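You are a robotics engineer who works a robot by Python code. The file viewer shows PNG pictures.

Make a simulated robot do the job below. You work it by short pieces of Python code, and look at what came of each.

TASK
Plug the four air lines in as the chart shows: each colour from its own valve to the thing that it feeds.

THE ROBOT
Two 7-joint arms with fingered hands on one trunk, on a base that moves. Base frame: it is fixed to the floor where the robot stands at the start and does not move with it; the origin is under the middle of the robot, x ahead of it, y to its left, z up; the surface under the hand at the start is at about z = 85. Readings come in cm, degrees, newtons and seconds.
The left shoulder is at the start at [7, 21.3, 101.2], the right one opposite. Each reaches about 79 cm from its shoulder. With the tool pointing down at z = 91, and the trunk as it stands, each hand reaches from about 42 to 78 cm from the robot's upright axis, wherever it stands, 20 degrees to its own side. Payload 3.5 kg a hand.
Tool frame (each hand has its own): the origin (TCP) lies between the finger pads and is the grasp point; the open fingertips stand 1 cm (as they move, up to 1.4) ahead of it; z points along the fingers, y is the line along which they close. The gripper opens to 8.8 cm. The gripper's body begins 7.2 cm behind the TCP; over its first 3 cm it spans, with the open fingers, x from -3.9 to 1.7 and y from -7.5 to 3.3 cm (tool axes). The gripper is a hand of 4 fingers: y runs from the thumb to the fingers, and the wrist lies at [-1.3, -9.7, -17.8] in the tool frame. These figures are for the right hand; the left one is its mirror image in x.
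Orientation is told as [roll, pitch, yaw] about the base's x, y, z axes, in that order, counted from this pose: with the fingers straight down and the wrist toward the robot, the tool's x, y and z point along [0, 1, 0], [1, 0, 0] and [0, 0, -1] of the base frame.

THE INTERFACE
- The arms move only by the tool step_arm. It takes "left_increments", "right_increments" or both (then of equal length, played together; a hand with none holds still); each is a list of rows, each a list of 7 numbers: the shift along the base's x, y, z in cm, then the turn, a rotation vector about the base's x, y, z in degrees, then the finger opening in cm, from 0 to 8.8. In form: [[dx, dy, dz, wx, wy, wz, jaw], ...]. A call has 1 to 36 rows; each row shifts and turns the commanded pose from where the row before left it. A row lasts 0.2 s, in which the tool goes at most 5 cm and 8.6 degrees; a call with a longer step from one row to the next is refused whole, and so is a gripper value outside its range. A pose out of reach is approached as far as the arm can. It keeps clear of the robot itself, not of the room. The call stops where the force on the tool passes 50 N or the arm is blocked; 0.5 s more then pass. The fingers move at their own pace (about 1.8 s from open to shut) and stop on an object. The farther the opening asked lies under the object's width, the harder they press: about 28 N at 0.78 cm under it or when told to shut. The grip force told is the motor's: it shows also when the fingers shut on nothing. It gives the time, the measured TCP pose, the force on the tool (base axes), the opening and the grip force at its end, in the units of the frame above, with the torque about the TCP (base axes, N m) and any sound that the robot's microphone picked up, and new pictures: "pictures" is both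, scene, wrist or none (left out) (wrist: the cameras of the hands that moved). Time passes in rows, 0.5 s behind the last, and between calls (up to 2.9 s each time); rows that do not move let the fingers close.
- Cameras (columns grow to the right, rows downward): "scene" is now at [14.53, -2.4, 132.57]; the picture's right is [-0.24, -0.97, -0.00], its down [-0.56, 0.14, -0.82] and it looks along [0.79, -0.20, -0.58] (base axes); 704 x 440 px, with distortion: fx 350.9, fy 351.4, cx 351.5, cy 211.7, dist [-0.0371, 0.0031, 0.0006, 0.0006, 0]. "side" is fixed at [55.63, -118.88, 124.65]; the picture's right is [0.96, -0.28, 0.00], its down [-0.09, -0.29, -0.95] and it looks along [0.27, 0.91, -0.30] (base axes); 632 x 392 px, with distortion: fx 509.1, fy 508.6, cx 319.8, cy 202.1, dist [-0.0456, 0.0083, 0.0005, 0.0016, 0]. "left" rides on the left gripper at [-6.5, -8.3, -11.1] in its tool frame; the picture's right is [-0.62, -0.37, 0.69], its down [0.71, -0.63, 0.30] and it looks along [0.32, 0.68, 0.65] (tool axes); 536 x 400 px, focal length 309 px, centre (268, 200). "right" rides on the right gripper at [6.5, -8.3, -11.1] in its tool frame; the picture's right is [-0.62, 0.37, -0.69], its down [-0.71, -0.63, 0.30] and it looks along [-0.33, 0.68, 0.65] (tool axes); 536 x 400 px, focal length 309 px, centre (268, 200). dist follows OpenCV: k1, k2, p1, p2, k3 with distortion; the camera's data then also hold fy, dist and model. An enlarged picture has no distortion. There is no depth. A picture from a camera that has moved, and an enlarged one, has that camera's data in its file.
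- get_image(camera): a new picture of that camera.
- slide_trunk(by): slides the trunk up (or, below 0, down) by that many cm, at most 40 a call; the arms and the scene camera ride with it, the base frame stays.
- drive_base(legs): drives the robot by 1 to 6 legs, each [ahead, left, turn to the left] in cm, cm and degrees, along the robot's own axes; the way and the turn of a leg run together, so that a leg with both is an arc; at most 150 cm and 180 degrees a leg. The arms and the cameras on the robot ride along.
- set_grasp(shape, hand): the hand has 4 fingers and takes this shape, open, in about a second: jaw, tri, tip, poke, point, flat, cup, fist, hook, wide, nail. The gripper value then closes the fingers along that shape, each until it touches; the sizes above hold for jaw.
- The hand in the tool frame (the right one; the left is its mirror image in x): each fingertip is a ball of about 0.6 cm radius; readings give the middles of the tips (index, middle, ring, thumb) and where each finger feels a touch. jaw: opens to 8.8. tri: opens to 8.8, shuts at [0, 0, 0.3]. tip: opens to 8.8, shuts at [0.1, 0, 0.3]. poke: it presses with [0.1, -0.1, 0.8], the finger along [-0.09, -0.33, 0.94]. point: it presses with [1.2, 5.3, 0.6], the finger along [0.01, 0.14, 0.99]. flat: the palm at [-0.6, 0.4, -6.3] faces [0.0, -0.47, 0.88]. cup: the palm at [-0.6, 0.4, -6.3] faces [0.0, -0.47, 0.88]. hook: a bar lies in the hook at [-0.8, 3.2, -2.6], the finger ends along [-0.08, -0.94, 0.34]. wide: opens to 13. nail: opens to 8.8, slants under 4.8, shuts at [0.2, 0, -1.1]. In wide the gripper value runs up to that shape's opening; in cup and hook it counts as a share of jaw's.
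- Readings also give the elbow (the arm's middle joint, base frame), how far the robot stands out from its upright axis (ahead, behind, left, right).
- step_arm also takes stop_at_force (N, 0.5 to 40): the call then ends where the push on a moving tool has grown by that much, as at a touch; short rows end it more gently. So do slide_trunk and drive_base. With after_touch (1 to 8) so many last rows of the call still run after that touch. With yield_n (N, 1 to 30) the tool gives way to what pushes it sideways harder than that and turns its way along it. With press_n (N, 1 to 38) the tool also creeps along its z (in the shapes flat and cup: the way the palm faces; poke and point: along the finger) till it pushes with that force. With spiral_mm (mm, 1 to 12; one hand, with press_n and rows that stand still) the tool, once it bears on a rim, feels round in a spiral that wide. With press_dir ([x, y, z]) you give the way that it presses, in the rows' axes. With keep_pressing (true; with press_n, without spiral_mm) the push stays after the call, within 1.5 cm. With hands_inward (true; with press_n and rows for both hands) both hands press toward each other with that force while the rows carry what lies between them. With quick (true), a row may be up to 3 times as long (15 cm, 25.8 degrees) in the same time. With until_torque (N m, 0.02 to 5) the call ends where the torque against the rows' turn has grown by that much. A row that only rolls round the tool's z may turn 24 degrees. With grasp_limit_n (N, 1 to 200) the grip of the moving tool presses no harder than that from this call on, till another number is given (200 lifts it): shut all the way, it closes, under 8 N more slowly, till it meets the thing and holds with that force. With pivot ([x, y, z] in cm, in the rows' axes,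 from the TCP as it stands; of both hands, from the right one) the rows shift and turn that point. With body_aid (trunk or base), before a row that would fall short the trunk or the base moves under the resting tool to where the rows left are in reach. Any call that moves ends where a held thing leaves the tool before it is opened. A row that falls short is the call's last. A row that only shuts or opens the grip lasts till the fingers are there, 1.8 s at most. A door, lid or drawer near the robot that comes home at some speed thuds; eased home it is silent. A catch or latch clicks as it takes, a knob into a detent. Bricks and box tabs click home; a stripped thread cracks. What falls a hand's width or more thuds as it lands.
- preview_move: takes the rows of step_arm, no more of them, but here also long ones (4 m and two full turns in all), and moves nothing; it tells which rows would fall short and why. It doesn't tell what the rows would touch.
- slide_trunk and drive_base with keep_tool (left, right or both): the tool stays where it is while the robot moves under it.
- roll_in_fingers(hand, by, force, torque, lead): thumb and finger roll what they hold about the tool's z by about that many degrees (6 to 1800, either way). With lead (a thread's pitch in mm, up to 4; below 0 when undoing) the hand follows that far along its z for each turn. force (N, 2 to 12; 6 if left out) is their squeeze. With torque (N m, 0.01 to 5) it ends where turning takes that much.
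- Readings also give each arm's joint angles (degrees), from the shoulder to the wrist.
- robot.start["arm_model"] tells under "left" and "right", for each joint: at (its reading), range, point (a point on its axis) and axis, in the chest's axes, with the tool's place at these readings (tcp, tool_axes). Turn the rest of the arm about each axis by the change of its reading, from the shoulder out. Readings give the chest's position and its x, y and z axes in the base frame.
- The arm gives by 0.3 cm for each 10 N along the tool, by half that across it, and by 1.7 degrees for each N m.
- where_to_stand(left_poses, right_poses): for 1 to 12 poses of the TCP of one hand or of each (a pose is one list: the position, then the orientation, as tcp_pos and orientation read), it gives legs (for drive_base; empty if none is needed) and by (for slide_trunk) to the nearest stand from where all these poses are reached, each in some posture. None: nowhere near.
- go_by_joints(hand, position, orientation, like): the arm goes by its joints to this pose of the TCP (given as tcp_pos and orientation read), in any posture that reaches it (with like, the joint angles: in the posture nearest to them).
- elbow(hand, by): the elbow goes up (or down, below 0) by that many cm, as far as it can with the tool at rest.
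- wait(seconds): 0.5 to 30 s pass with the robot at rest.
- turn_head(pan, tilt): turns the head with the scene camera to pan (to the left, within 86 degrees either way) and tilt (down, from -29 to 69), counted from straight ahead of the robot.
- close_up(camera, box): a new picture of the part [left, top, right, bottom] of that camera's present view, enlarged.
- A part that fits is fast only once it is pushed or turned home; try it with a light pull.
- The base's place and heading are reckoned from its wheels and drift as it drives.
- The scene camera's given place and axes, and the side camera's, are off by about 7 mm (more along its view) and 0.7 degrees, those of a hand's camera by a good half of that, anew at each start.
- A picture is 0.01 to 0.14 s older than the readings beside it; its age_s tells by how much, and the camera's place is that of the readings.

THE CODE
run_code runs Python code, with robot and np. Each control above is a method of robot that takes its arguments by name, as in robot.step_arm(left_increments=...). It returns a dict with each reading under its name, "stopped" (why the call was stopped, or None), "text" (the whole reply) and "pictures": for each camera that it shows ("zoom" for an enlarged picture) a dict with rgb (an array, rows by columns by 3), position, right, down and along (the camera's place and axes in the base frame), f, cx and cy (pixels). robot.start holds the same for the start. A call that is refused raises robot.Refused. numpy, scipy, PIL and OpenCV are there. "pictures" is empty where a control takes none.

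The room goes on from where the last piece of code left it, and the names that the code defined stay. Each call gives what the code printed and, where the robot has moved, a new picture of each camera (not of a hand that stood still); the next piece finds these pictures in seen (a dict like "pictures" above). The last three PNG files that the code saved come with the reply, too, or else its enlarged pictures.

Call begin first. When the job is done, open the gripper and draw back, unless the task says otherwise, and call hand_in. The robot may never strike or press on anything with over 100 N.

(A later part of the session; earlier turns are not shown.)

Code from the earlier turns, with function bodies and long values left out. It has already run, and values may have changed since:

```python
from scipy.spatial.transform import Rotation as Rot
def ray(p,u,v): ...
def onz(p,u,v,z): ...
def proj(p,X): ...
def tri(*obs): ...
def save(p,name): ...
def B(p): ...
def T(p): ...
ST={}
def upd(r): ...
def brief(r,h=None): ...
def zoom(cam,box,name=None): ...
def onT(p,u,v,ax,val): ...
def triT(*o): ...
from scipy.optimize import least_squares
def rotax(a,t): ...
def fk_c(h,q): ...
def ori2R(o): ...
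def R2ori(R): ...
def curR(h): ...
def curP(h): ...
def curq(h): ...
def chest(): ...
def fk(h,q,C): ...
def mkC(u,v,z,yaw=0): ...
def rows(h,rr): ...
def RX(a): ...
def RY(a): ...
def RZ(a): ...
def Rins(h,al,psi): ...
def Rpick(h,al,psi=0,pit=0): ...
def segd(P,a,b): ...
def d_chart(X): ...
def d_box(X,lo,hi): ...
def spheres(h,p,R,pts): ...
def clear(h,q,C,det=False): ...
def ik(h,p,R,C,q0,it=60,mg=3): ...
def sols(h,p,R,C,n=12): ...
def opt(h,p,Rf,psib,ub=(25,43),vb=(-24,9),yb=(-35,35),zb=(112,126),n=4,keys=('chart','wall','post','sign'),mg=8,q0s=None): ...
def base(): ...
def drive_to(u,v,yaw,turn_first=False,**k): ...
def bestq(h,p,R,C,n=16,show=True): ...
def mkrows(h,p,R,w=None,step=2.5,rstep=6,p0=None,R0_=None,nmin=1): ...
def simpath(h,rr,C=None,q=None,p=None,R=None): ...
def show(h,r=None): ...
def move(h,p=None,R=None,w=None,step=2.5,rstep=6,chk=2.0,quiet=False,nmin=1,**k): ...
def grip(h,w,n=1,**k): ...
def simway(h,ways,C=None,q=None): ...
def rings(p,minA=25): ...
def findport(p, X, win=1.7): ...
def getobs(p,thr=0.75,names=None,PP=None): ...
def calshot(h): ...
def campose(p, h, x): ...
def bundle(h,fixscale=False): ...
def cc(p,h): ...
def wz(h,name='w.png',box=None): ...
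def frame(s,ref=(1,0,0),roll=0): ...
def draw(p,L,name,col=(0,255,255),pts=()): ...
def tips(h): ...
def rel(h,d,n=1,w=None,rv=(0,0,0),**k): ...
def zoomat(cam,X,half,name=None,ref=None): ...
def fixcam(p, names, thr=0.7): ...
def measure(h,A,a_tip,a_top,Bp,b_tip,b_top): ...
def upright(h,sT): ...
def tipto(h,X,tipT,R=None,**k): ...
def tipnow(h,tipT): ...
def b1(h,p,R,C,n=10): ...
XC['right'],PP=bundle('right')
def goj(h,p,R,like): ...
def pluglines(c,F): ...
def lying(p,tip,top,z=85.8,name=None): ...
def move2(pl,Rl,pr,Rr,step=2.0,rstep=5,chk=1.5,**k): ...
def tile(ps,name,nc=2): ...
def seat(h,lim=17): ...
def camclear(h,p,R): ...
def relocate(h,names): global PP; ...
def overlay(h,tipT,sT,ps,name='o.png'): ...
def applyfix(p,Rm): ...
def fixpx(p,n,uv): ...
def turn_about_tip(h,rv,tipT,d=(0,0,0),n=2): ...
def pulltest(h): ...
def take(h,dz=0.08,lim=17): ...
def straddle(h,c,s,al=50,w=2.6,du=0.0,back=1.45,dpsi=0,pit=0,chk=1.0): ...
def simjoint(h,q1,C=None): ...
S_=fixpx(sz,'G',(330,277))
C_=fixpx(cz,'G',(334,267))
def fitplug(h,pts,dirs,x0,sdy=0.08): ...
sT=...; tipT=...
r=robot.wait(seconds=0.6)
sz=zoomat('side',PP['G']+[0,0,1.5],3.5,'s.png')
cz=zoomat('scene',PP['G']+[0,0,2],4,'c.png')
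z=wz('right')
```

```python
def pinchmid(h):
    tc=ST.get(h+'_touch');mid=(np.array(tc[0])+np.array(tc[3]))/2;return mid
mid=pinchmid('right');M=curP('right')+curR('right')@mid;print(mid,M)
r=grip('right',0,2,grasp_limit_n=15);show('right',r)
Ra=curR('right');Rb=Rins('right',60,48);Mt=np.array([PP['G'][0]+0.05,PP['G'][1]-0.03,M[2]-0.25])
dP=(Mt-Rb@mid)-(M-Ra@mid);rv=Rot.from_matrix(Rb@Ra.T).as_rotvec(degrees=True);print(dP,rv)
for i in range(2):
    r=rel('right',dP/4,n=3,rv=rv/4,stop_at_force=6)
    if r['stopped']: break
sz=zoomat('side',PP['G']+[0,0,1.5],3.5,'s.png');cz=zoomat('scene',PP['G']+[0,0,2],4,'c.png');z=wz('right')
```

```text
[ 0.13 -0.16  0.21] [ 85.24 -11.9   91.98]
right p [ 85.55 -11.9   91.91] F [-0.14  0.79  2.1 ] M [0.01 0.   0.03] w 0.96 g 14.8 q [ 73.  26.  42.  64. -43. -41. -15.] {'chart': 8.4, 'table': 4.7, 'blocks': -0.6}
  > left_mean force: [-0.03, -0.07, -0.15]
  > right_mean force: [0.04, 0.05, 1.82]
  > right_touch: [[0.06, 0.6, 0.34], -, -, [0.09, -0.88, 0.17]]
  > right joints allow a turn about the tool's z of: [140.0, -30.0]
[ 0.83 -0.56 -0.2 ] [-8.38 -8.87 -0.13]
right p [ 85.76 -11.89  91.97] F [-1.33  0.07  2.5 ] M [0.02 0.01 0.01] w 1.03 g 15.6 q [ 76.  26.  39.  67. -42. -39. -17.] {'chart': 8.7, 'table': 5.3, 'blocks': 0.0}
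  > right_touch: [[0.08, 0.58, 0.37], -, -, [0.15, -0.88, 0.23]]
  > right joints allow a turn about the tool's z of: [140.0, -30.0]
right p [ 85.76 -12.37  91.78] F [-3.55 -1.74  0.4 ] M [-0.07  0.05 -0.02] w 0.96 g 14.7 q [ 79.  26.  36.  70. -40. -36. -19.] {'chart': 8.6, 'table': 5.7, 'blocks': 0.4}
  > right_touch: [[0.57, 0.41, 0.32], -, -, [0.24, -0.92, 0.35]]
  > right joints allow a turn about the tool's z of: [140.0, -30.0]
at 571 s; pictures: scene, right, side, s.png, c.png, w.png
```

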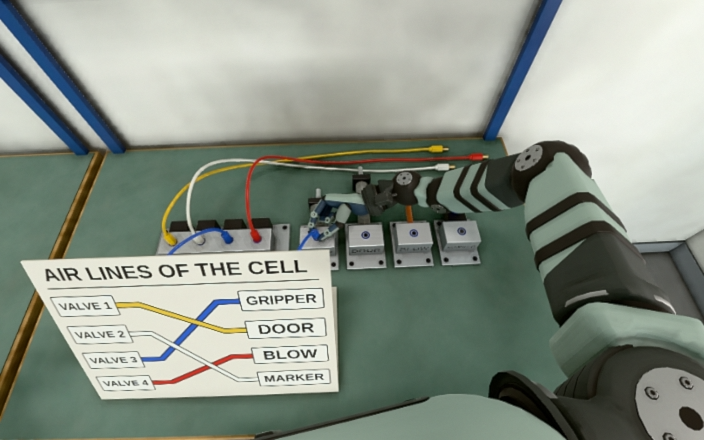

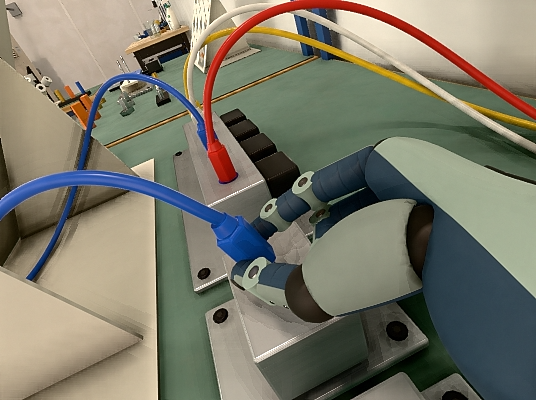

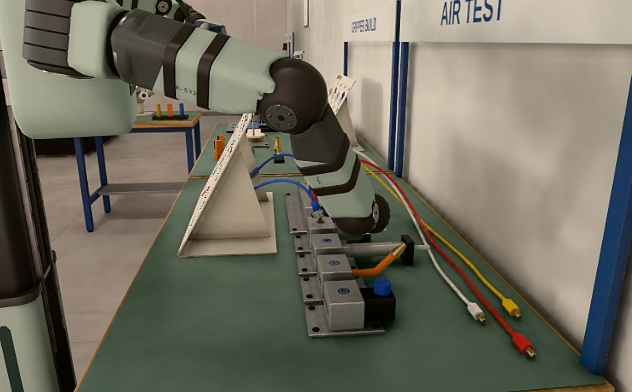

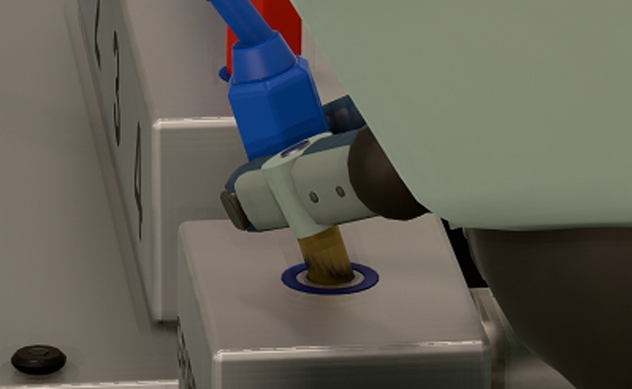

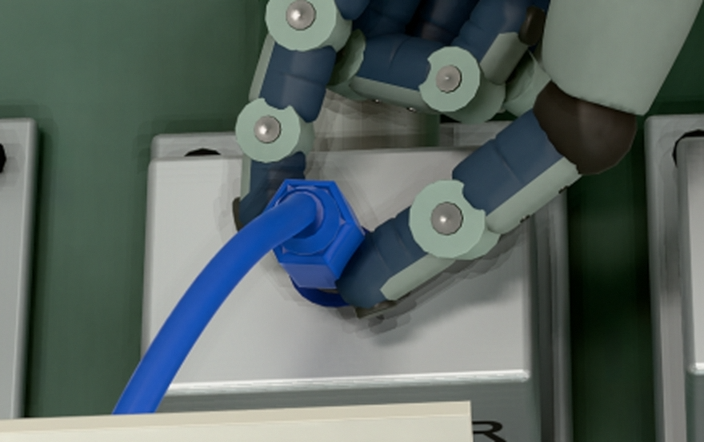

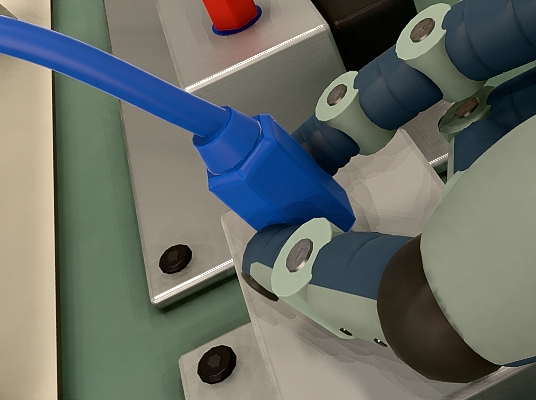

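```python
for i in range(2):
    r=rel('right',[0.22,0.04,0.0],n=3,rv=[-0.5,-0.5,0],stop_at_force=7)
    if r['stopped']: break
sz=zoomat('side',PP['G']+[0,0,1.5],3.5,'s.png');cz=zoomat('scene',PP['G']+[0,0,2],4,'c.png');z=wz('right');print(ST['right_fingertips'])
```

```text
right p [ 85.96 -12.13  91.84] F [-3.38 -1.    1.3 ] M [-0.05  0.05  0.01] w 1.0 g 15.0 q [ 79.  25.  36.  69. -40. -36. -19.] {'chart': 8.9, 'table': 5.8, 'blocks': 0.5}
  > right_touch: [[0.47, 0.49, 0.29], -, -, [0.43, -1.0, 0.27]]
  > right joints allow a turn about the tool's z of: [140.0, -30.0]
right p [ 86.29 -12.11  91.96] F [-3.71 -0.85  2.9 ] M [-0.03  0.   -0.02] w 1.01 g 15.1 q [ 80.  25.  36.  70. -40. -35. -20.] {'chart': 9.0, 'table': 5.8, 'blocks': 0.5}
  > right_touch: [[0.48, 0.49, 0.32], -, -, [0.53, -0.99, 0.43]]
  > right joints allow a turn about the tool's z of: [140.0, -40.0]
[[0.5, 0.8, 0.28], [-0.59, -0.32, -4.92], [-2.03, -0.24, -5.56], [0.46, -1.39, 0.21]]
at 573 s; pictures: scene, right, side, s.png, c.png, w.png
```

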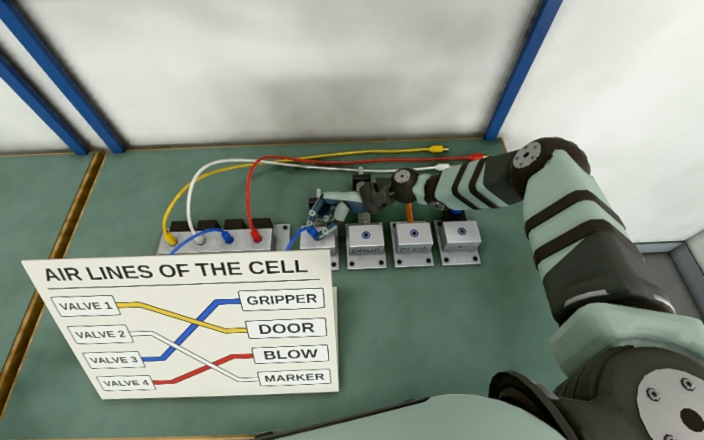

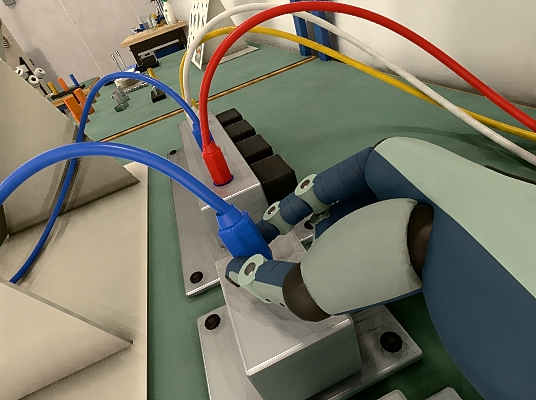

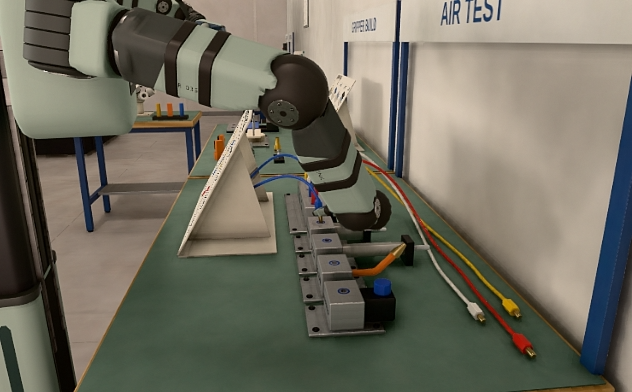

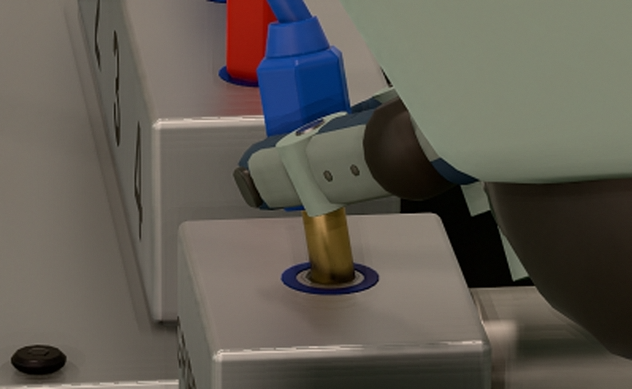

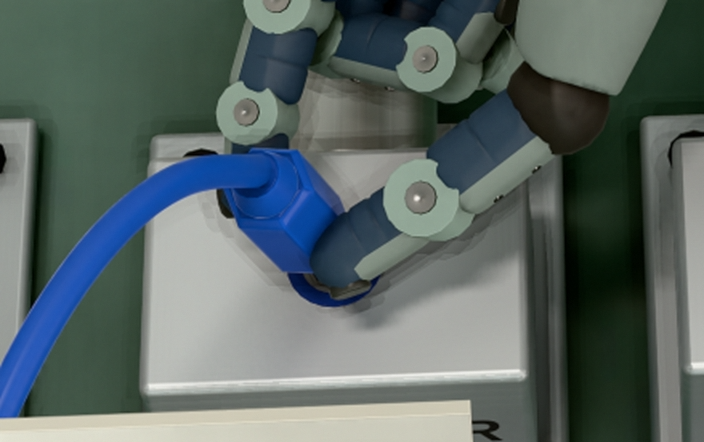

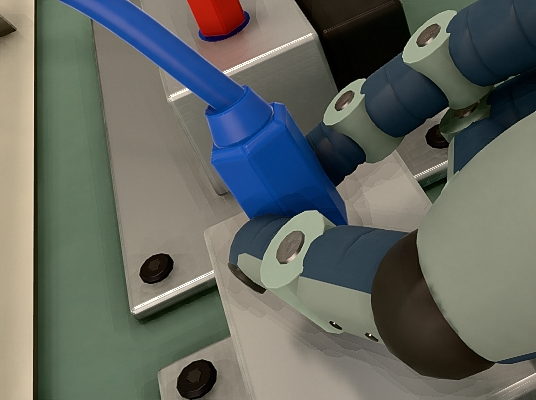

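```python
r=rel('right',[0,0,-0.15],n=2,stop_at_force=5)
r=grip('right',0,2,grasp_limit_n=9);show('right',r)
for i in range(2):
    r=rel('right',[0.05,-0.16,-0.05],n=3,rv=[-1,-1,0],stop_at_force=7)
    if r['stopped']: break
sz=zoomat('side',PP['G']+[0,0,1.5],3.5,'s.png');cz=zoomat('scene',PP['G']+[0,0,2],4,'c.png');z=wz('right');print(ST['right_fingertips'])
```

```text
right p [ 86.21 -12.06  91.73] F [-4.07  1.22  3.5 ] M [-0.02  0.05  0.02] w 1.04 g 14.7 q [ 80.  25.  36.  69. -40. -35. -20.] {'chart': 9.0, 'table': 5.7, 'blocks': 0.4}
  > right_touch: [[0.44, 0.45, 0.24], -, -, [0.47, -0.96, 0.27]]
  > right joints allow a turn about the tool's z of: [140.0, -30.0]
right p [ 86.26 -12.    91.92] F [-1.28  1.5   4.1 ] M [ 0.07  0.   -0.01] w 1.04 g 9.6 q [ 80.  25.  36.  69. -40. -35. -20.] {'chart': 9.1, 'table': 5.8, 'blocks': 0.5}
  > left_mean force: [0.35, -0.21, -0.04]
  > right_mean force: [-1.94, 1.86, 3.79]
  > right_touch: [[0.15, 0.59, 0.31], -, -, [0.39, -0.72, 0.19]]
  > right joints allow a turn about the tool's z of: [140.0, -30.0]
right p [ 86.33 -12.12  91.85] F [-2.93  2.84  5.  ] M [0.01 0.04 0.01] w 1.03 g 9.4 q [ 81.  25.  35.  70. -40. -34. -21.] {'chart': 9.2, 'table': 5.9, 'blocks': 0.6}
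  > right_touch: [[0.15, 0.55, 0.32], -, -, [0.38, -0.74, 0.15]]
  > right joints allow a turn about the tool's z of: [140.0, -40.0]
right p [ 86.21 -12.35  91.81] F [-3.18  0.76  5.2 ] M [0.04 0.06 0.03] w 1.04 g 9.0 q [ 82.  25.  34.  72. -39. -33. -22.] {'chart': 9.2, 'table': 6.0, 'blocks': 0.7}
  > right_touch: [[0.14, 0.59, 0.22], -, -, [0.24, -0.86, 0.24]]
  > right joints allow a turn about the tool's z of: [140.0, -40.0]
[[0.11, 0.98, 0.23], [-0.59, -0.32, -4.92], [-2.03, -0.24, -5.56], [0.2, -1.28, 0.24]]
at 576 s; pictures: scene, right, side, s.png, c.png, w.png
```

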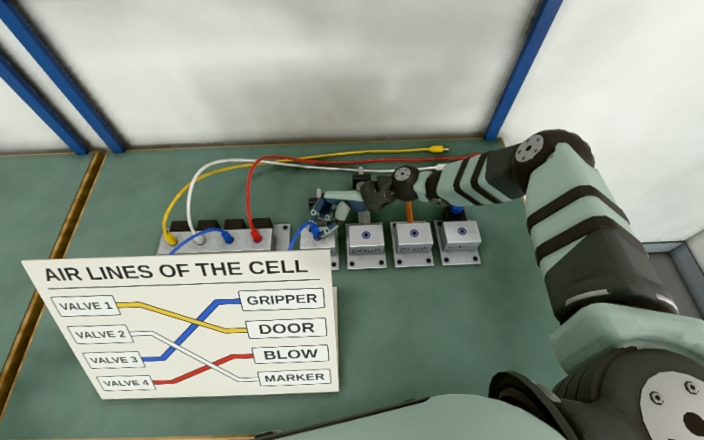

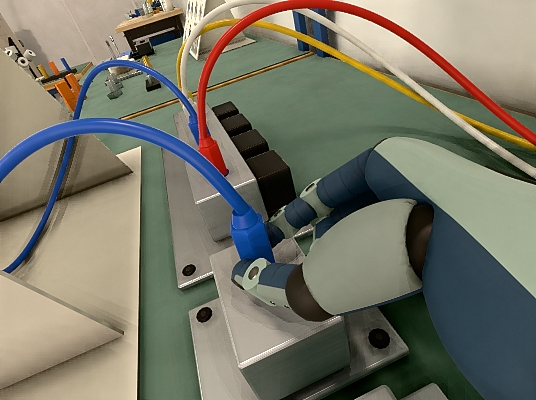

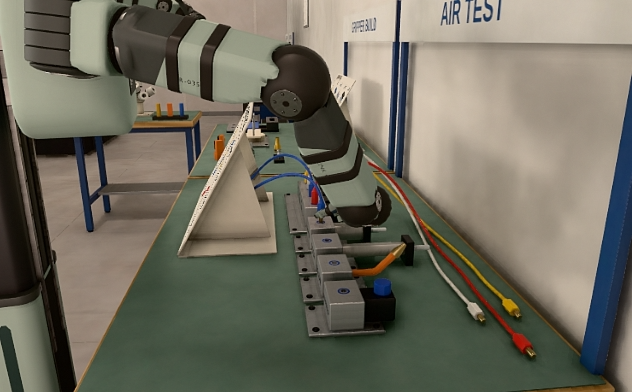

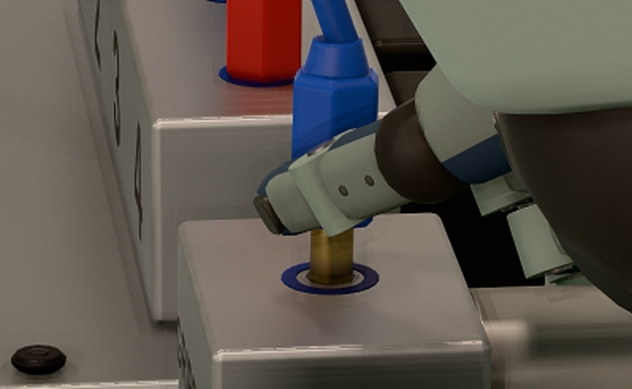

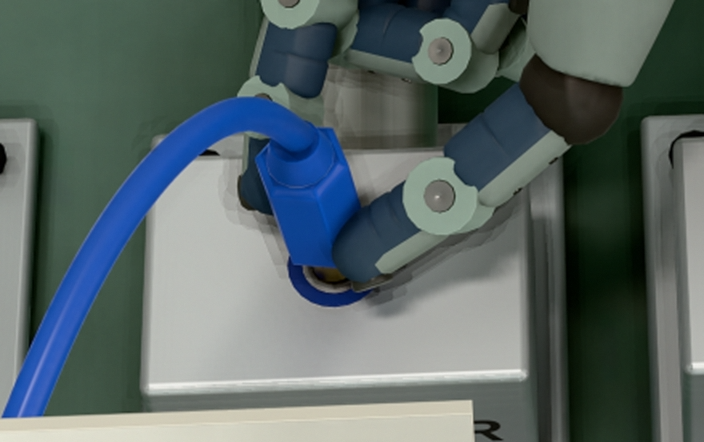

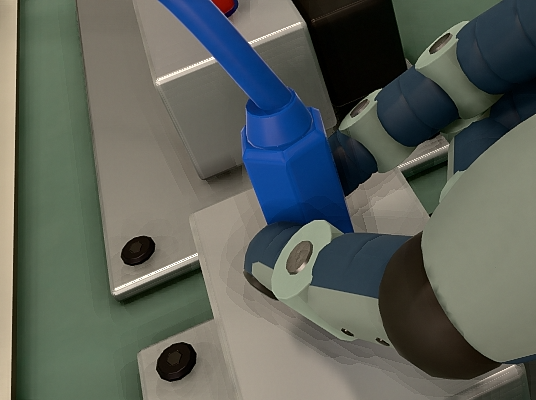

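```python
print(PP)
print(curP('right'), curq('right'))
```

```text
{'V1': array([86.05, 17.37, 90.1 ]), 'V2': array([86.04, 11.54, 90.1 ]), 'V3': array([86.04,  5.72, 90.1 ]), 'V4': array([86.03, -0.1 , 90.1 ]), 'G': array([ 86.02, -12.43,  90.1 ]), 'D': array([ 86.01, -22.44,  90.1 ]), 'B': array([ 85.99, -32.47,  90.1 ]), 'M': array([ 85.98, -42.47,  90.1 ])}
[ 86.21 -12.35  91.81] [ 82.3  24.9  33.7  71.5 -38.9 -33.3 -21.5]
at 576 s; pictures: none, as the robot has not moved
```

```python
h='right'
X=PP['G']+np.array([0,0,1.5])
S_=zoomat('side',X,4.0,'s.png');C_=zoomat('scene',X,4.0,'c.png');Wp=wz(h,'w.png',[130,150,330,330])
show(h);print(ST[h+'_fingertips'],ST.get(h+'_touch'));print(tips(h));print(curR(h))
```

```text
right p [ 86.21 -12.35  91.81] F [-3.18  0.76  5.2 ] M [0.04 0.06 0.03] w 1.04 g 9.0 q [ 82.  25.  34.  72. -39. -33. -22.] {'chart': 9.2, 'table': 6.0, 'blocks': 0.7}
[[0.11, 0.98, 0.23], [-0.59, -0.32, -4.92], [-2.03, -0.24, -5.56], [0.2, -1.28, 0.24]] [[0.14, 0.59, 0.22], None, None, [0.24, -0.86, 0.24]]
[array([ 86.67, -11.45,  91.8 ]), array([ 85.13, -13.1 ,  91.87])]
[[-0.35  0.67 -0.66]
 [ 0.31  0.75  0.59]
 [ 0.88 -0.   -0.47]]
at 576 s; pictures: s.png, c.png, w.png
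```

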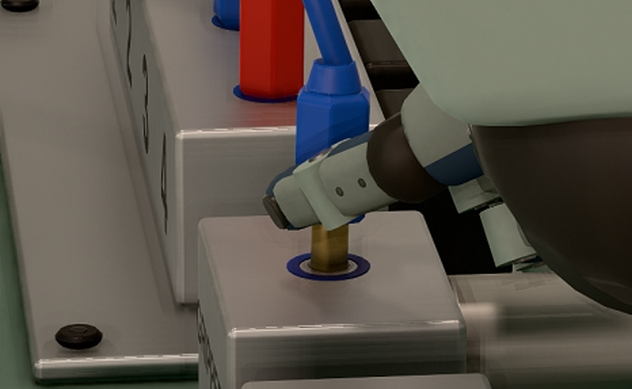

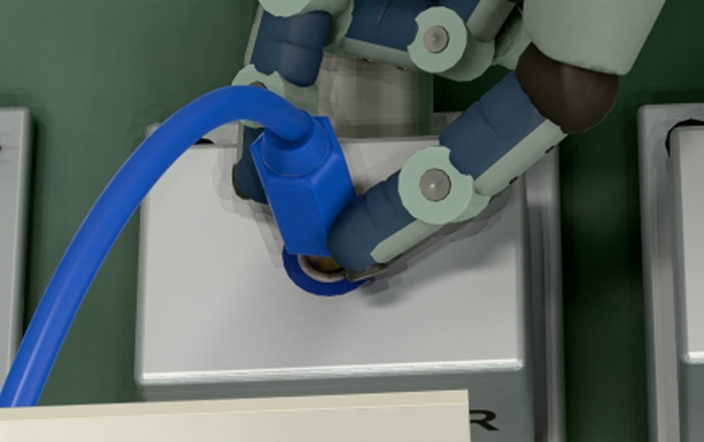

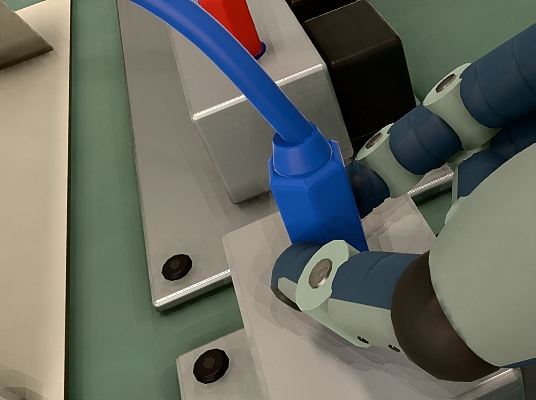

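```python
rel(h,[-0.15,-0.03,0],n=2)
rel(h,[0,0,-0.7],n=7,stop_at_force=5)
S_=zoomat('side',X,4.0,'s.png');C_=zoomat('scene',X,4.0,'c.png')
print(ST[h+'_fingertips'],ST.get(h+'_touch'));print(tips(h))
```

```text
right p [ 86.18 -12.37  91.67] F [-2.98  0.8   3.8 ] M [-0.    0.01 -0.02] w 1.03 g 8.5 q [ 82.  25.  33.  72. -39. -33. -22.] {'chart': 9.0, 'table': 5.7, 'blocks': 0.4}
  > right_touch: [[0.14, 0.62, 0.29], -, -, [0.03, -0.86, 0.31]]
  > right joints allow a turn about the tool's z of: [140.0, -40.0]
right p [ 86.34 -12.49  91.22] F [-2.46  1.3   2.4 ] M [-0.03  0.04 -0.04] w 1.04 g 8.7 q [ 81.  25.  34.  71. -39. -34. -22.] {'chart': 9.1, 'table': 5.5, 'blocks': 0.2}
  STOPPED stopped in row 7 (right hand): the force on the tool changed by as much as was asked; the commanded pose now lies on the row's line, as far along as the tool got
  > right_touch: [[0.07, 0.51, 0.32], -, -, [-0.1, -0.93, 0.3]]
  > right joints allow a turn about the tool's z of: [140.0, -40.0]
  > stopped in row 7 (right hand): the force on the tool changed by as much as was asked; the commanded pose now lies on the row's line, as far along as the tool got
[[0.11, 0.98, 0.23], [-0.59, -0.32, -4.92], [-2.03, -0.24, -5.56], [-0.01, -1.32, 0.21]] [[0.07, 0.51, 0.32], None, None, [-0.1, -0.93, 0.3]]
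[array([ 86.8 , -11.59,  91.21]), array([ 85.33, -13.36,  91.11])]
at 579 s; pictures: scene, right, side, s.png, c.png
```

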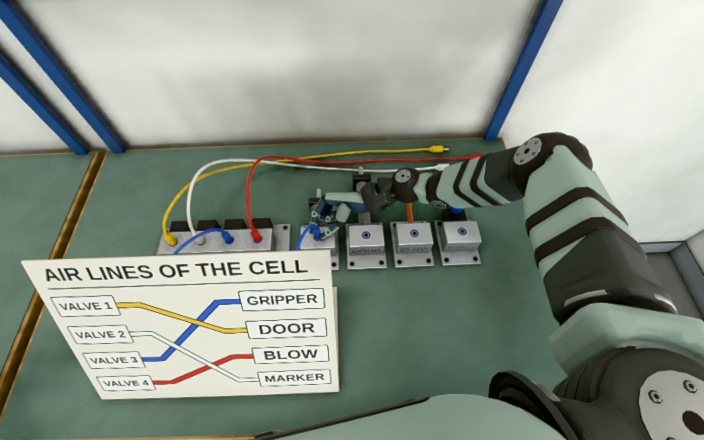

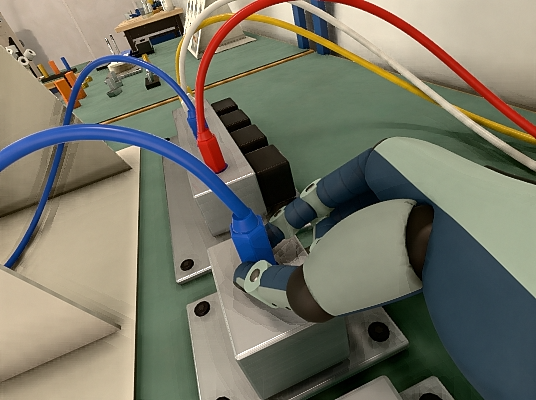

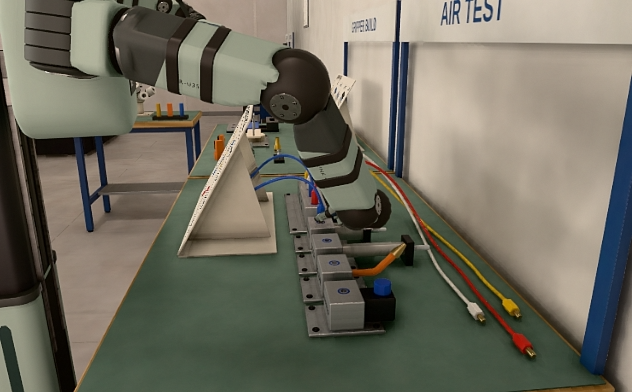

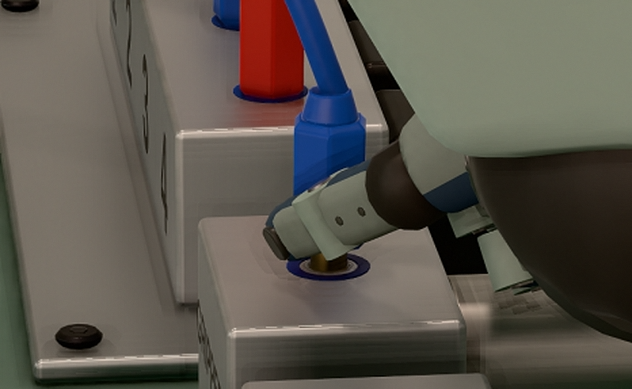

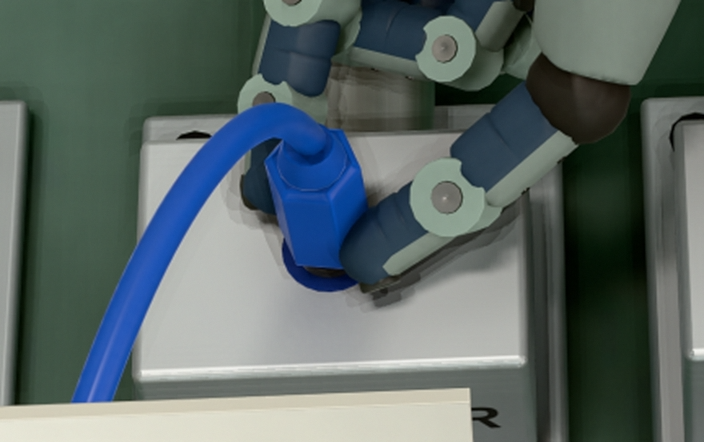

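```python
r=grip(h,2.3,3,grasp_limit_n=17);show(h,r)
C0=zoomat('scene',X,4.0,'c0.png')
Rn=Rins(h,52,48)
pm=np.array([0.05,-0.08,0.3])
move(h,np.array([86.02,-12.43,92.05])-Rn@pm,Rn,step=0.4,rstep=2.5,stop_at_force=4)
S_=zoomat('side',X,4.0,'s.png');C_=zoomat('scene',X,4.0,'c.png')
print(ST[h+'_fingertips'],ST.get(h+'_touch'));print(tips(h))
```

```text
right p [ 86.39 -12.56  91.13] F [ 0.35 -0.85  0.5 ] M [-0.02 -0.01 -0.01] w 2.17 g 0.0 q [ 81.  25.  34.  71. -39. -34. -22.] {'chart': 9.2, 'table': 5.4, 'blocks': 0.1}
  > left_mean force: [0.08, -0.04, -0.12]
  > right_mean force: [-0.67, 0.4, 0.56]
  > right joints allow a turn about the tool's z of: [140.0, -40.0]
right p [ 86.31 -12.62  92.31] F [-0.46 -0.28 -0.4 ] M [ 0.01 -0.01  0.01] w 2.17 g 0.1 q [ 93.  24.  27.  83. -34. -23. -28.] {'chart': 8.9, 'table': 7.2, 'blocks': 1.9}
  > right joints allow a turn about the tool's z of: [160.0, -50.0]
[[0.06, 1.61, 0.5], [-0.71, -0.31, -4.03], [-2.11, -0.58, -4.67], [0.04, -1.77, 0.2]] [[0.07, 0.51, 0.32], None, None, [-0.1, -0.93, 0.3]]
[array([ 87.08, -11.14,  92.04]), array([ 84.99, -13.8 ,  92.23])]
at 582 s; pictures: scene, right, side, c0.png, s.png, c.png
```

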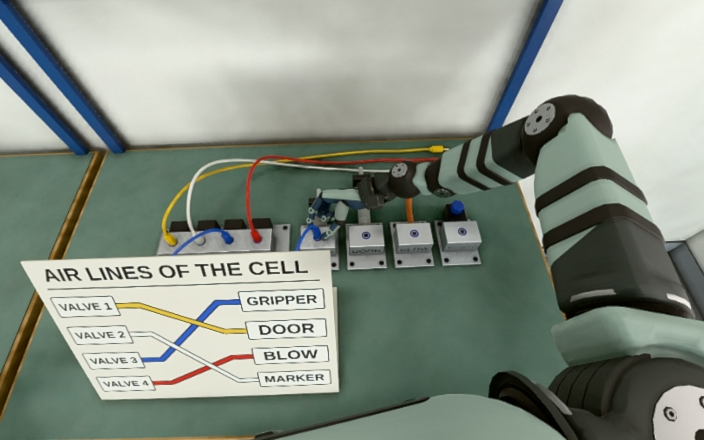

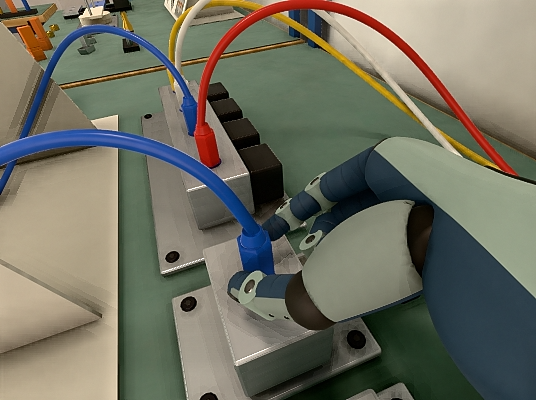

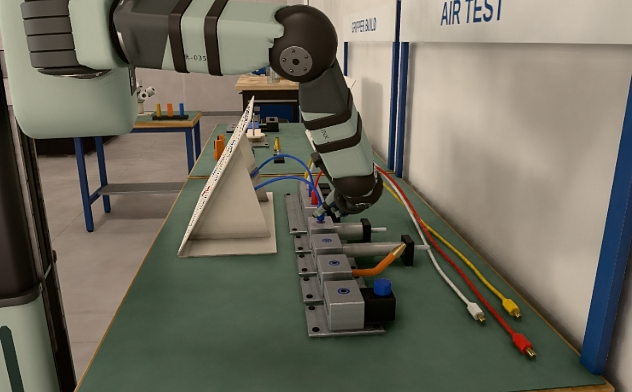

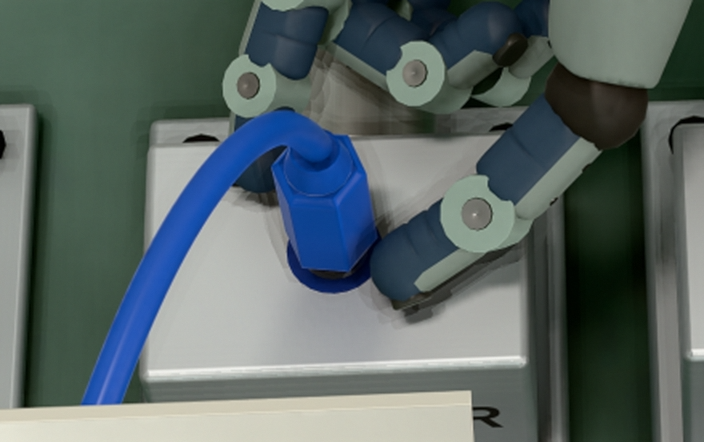

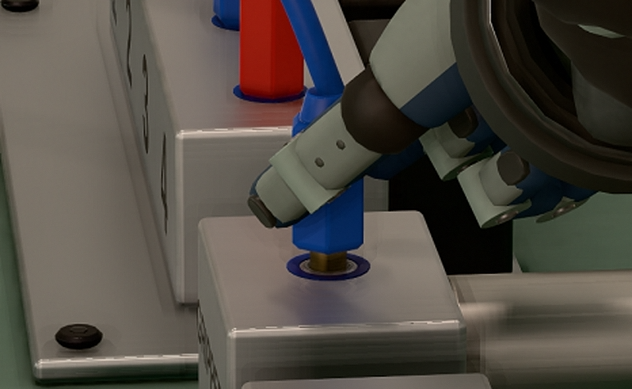

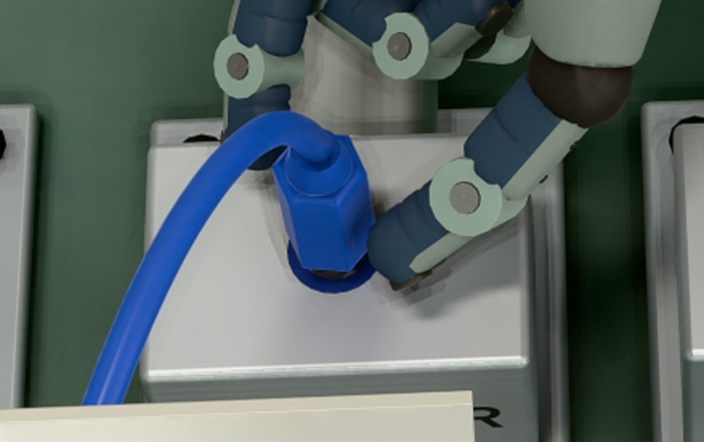

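```python
r=grip(h,0,3,grasp_limit_n=17);show(h,r)
S_=zoomat('side',X,4.0,'s.png');C_=zoomat('scene',X,4.0,'c.png')
print(ST[h+'_fingertips'],ST.get(h+'_touch'));print(tips(h))
```

```text
right p [ 86.28 -12.59  92.29] F [-0.42 -0.48 -0.9 ] M [-0.    0.01 -0.04] w 1.02 g 17.1 q [ 93.  24.  26.  83. -34. -22. -28.] {'chart': 8.9, 'table': 7.2, 'blocks': 1.9}
  > left_mean force: [0.06, 0.01, 0.07]
  > right_mean force: [-0.36, -0.02, 0.16]
  > right_touch: [[0.11, 0.74, 0.35], -, -, [-0.06, -0.83, 0.12]]
  > right joints allow a turn about the tool's z of: [160.0, -50.0]
[[0.12, 0.92, 0.28], [-0.72, -0.27, -4.7], [-2.08, -0.64, -5.35], [0.0, -1.19, 0.27]] [[0.11, 0.74, 0.35], None, None, [-0.06, -0.83, 0.12]]
[array([ 86.68, -11.72,  92.21]), array([ 85.32, -13.33,  92.12])]
at 584 s; pictures: scene, right, side, s.png, c.png
```

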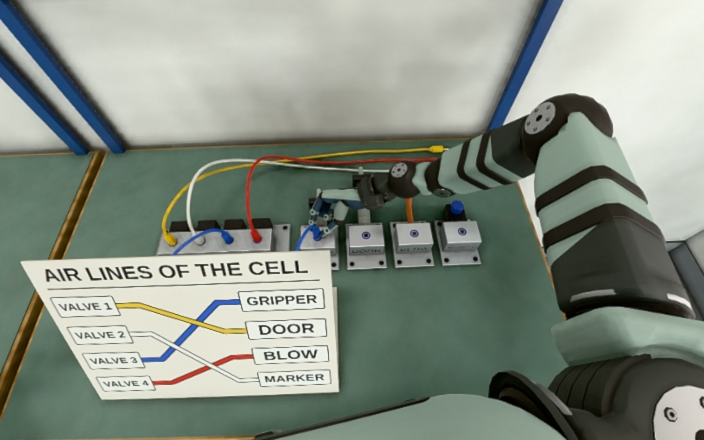

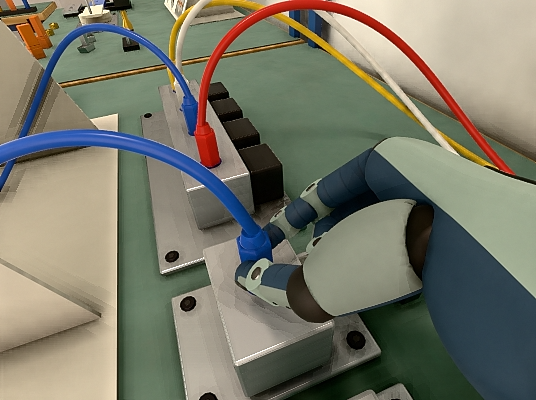

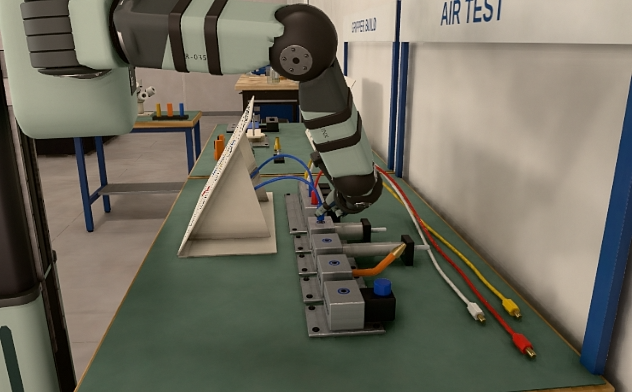

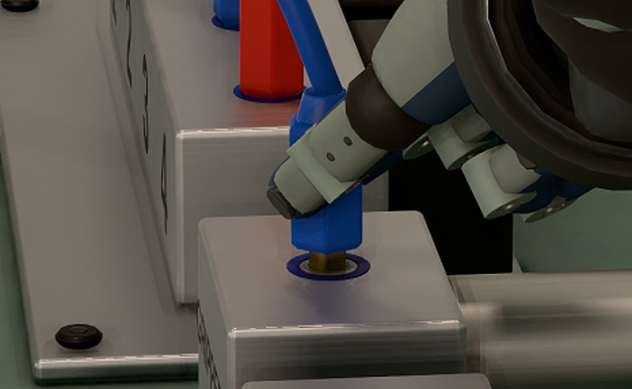

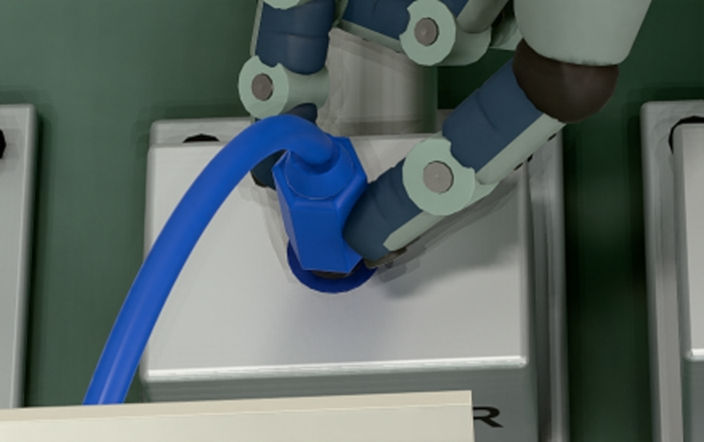

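```python
r=grip(h,0,2,grasp_limit_n=26);show(h,r)
r=rel(h,[0,0,-1.2],n=12,stop_at_force=20)
S_=zoomat('side',X,4.0,'s.png');C_=zoomat('scene',X,4.0,'c.png')
print(ST[h+'_fingertips'],ST.get(h+'_touch'));print(tips(h))
```

```text
right p [ 86.28 -12.57  92.3 ] F [-0.31 -0.56  0.8 ] M [0.03 0.01 0.02] w 0.83 g 26.1 q [ 93.  24.  26.  83. -34. -22. -28.] {'chart': 8.9, 'table': 7.2, 'blocks': 1.9}
  > left_mean force: [0.3, -0.04, 0.0]
  > right_mean force: [-0.41, -0.43, 0.18]
  > right_touch: [[0.14, 0.68, 0.27], -, -, [-0.04, -0.74, 0.28]]
  > right joints allow a turn about the tool's z of: [160.0, -50.0]
right p [ 86.37 -12.45  91.95] F [-0.32 -3.41 15.8 ] M [ 0.01 -0.02  0.07] w 0.91 g 25.7 q [ 91.  23.  27.  81. -34. -23. -28.] {'chart': 9.0, 'table': 6.8, 'blocks': 1.5}
  > right_touch: [[0.11, 0.59, 0.31], -, -, [0.33, -0.91, 0.15]]
  > right joints allow a turn about the tool's z of: [150.0, -50.0]
[[0.12, 0.92, 0.28], [-0.68, -0.2, -4.87], [-2.12, -0.28, -5.49], [0.31, -1.26, 0.14]] [[0.11, 0.59, 0.31], None, None, [0.33, -0.91, 0.15]]
[array([ 86.77, -11.57,  91.88]), array([ 85.29, -13.18,  92.09])]
at 587 s; pictures: scene, right, side, s.png, c.png
```

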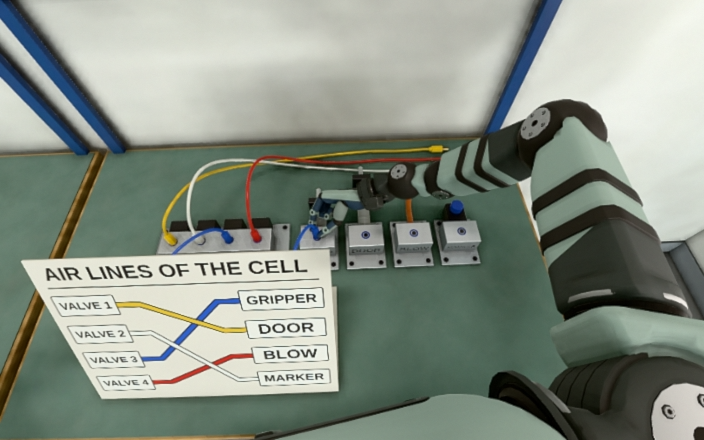

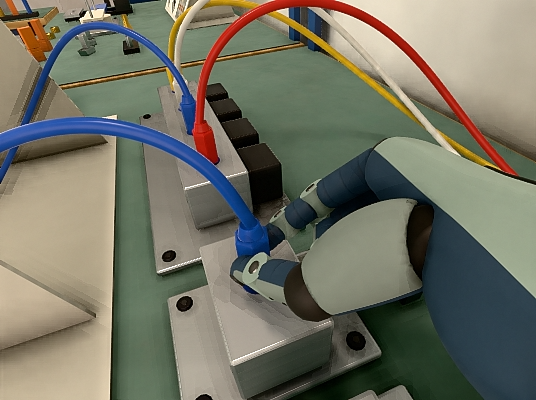

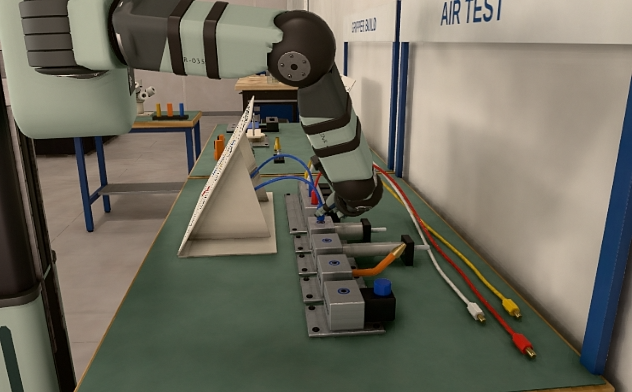

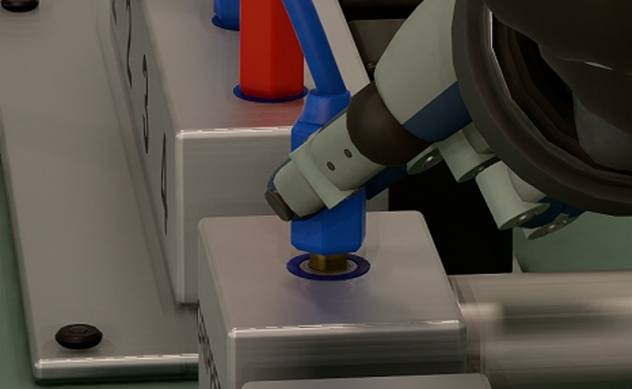

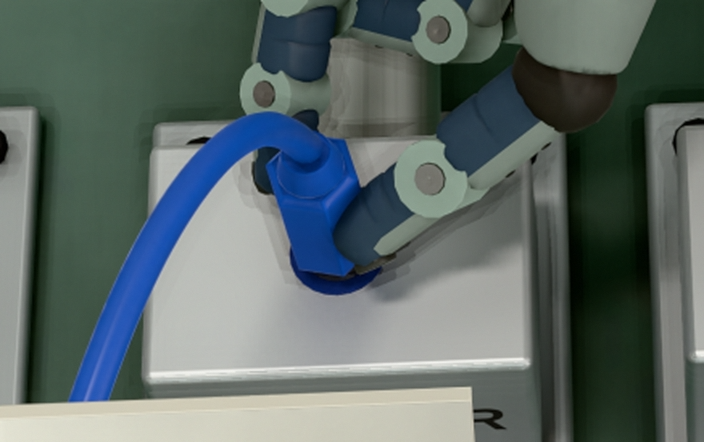

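```python
r=rel(h,[-0.05,-0.18,-0.55],n=6,stop_at_force=10)
S_=zoomat('side',X,4.0,'s.png');C_=zoomat('scene',X,4.0,'c.png')
print(ST[h+'_fingertips'],ST.get(h+'_touch'));print(tips(h))
```

```text
right p [ 86.44 -12.51  91.37] F [ 1.63 -0.63 17.1 ] M [0.11 0.03 0.05] w 0.91 g 25.7 q [ 90.  23.  27.  80. -35. -23. -28.] {'chart': 8.9, 'table': 6.2, 'blocks': 0.9}
  > right_touch: [[0.12, 0.62, 0.37], -, -, [0.45, -0.84, 0.22]]
  > right joints allow a turn about the tool's z of: [150.0, -50.0]
  > heard: snap
[[0.09, 0.76, 0.27], [-0.68, -0.2, -4.87], [-2.12, -0.28, -5.49], [0.39, -1.17, 0.3]] [[0.12, 0.62, 0.37], None, None, [0.45, -0.84, 0.22]]
[array([ 86.75, -11.76,  91.28]), array([ 85.3 , -13.05,  91.48])]
at 589 s; pictures: scene, right, side, s.png, c.png
```

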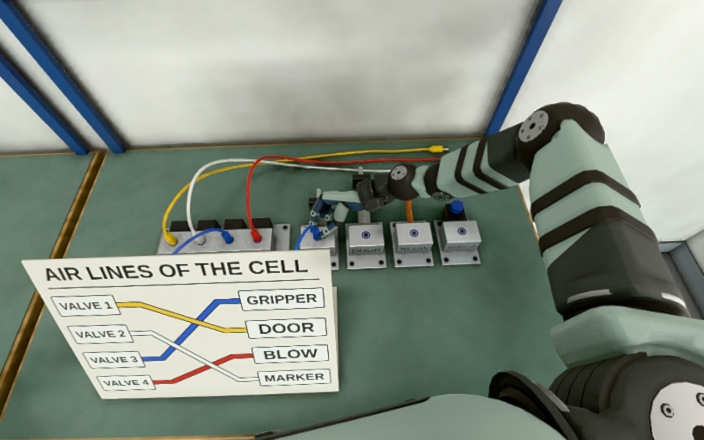

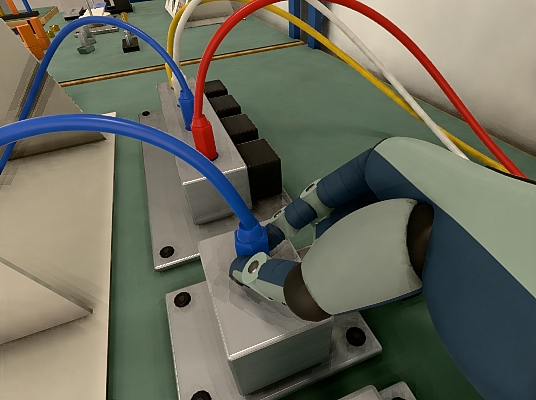

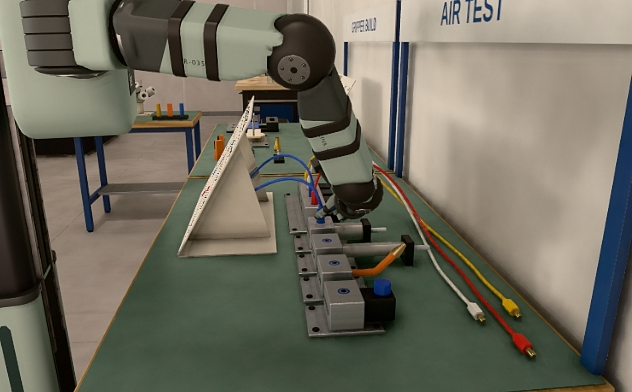

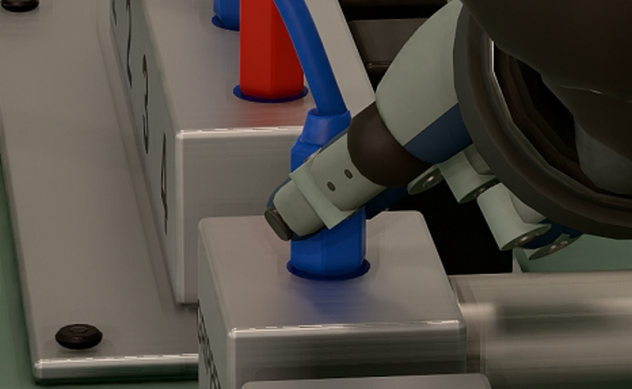

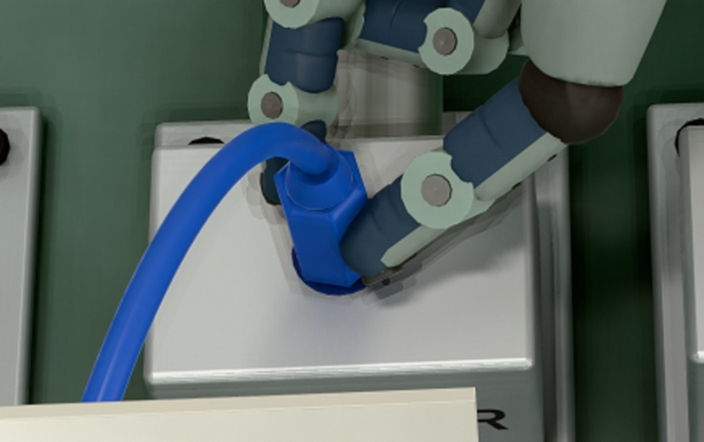

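```python
pulltest(h)
S_=zoomat('side',X,4.0,'s.png');show(h)
```

```text
pull [ 1.68 -0.12  8.43] rise 0.2
  pull [2.93 1.53 4.35] rise 0.26
  pull [2.25 2.92 0.49] rise 0.38
  pull [ 2.4   1.84 -0.05] rise 0.42
  pull [1.79 2.74 0.36] rise 0.4
  pull [ 2.26  3.38 -1.93] rise 0.42
right p [ 86.28 -12.67  91.74] F [1.87 3.27 0.7 ] M [ 0.07 -0.07  0.01] w 0.85 g 26.0 q [ 92.  24.  26.  82. -34. -22. -28.] {'chart': 9.0, 'table': 6.6, 'blocks': 1.3}
at 597 s; pictures: scene, side, pull.png, s.png
```

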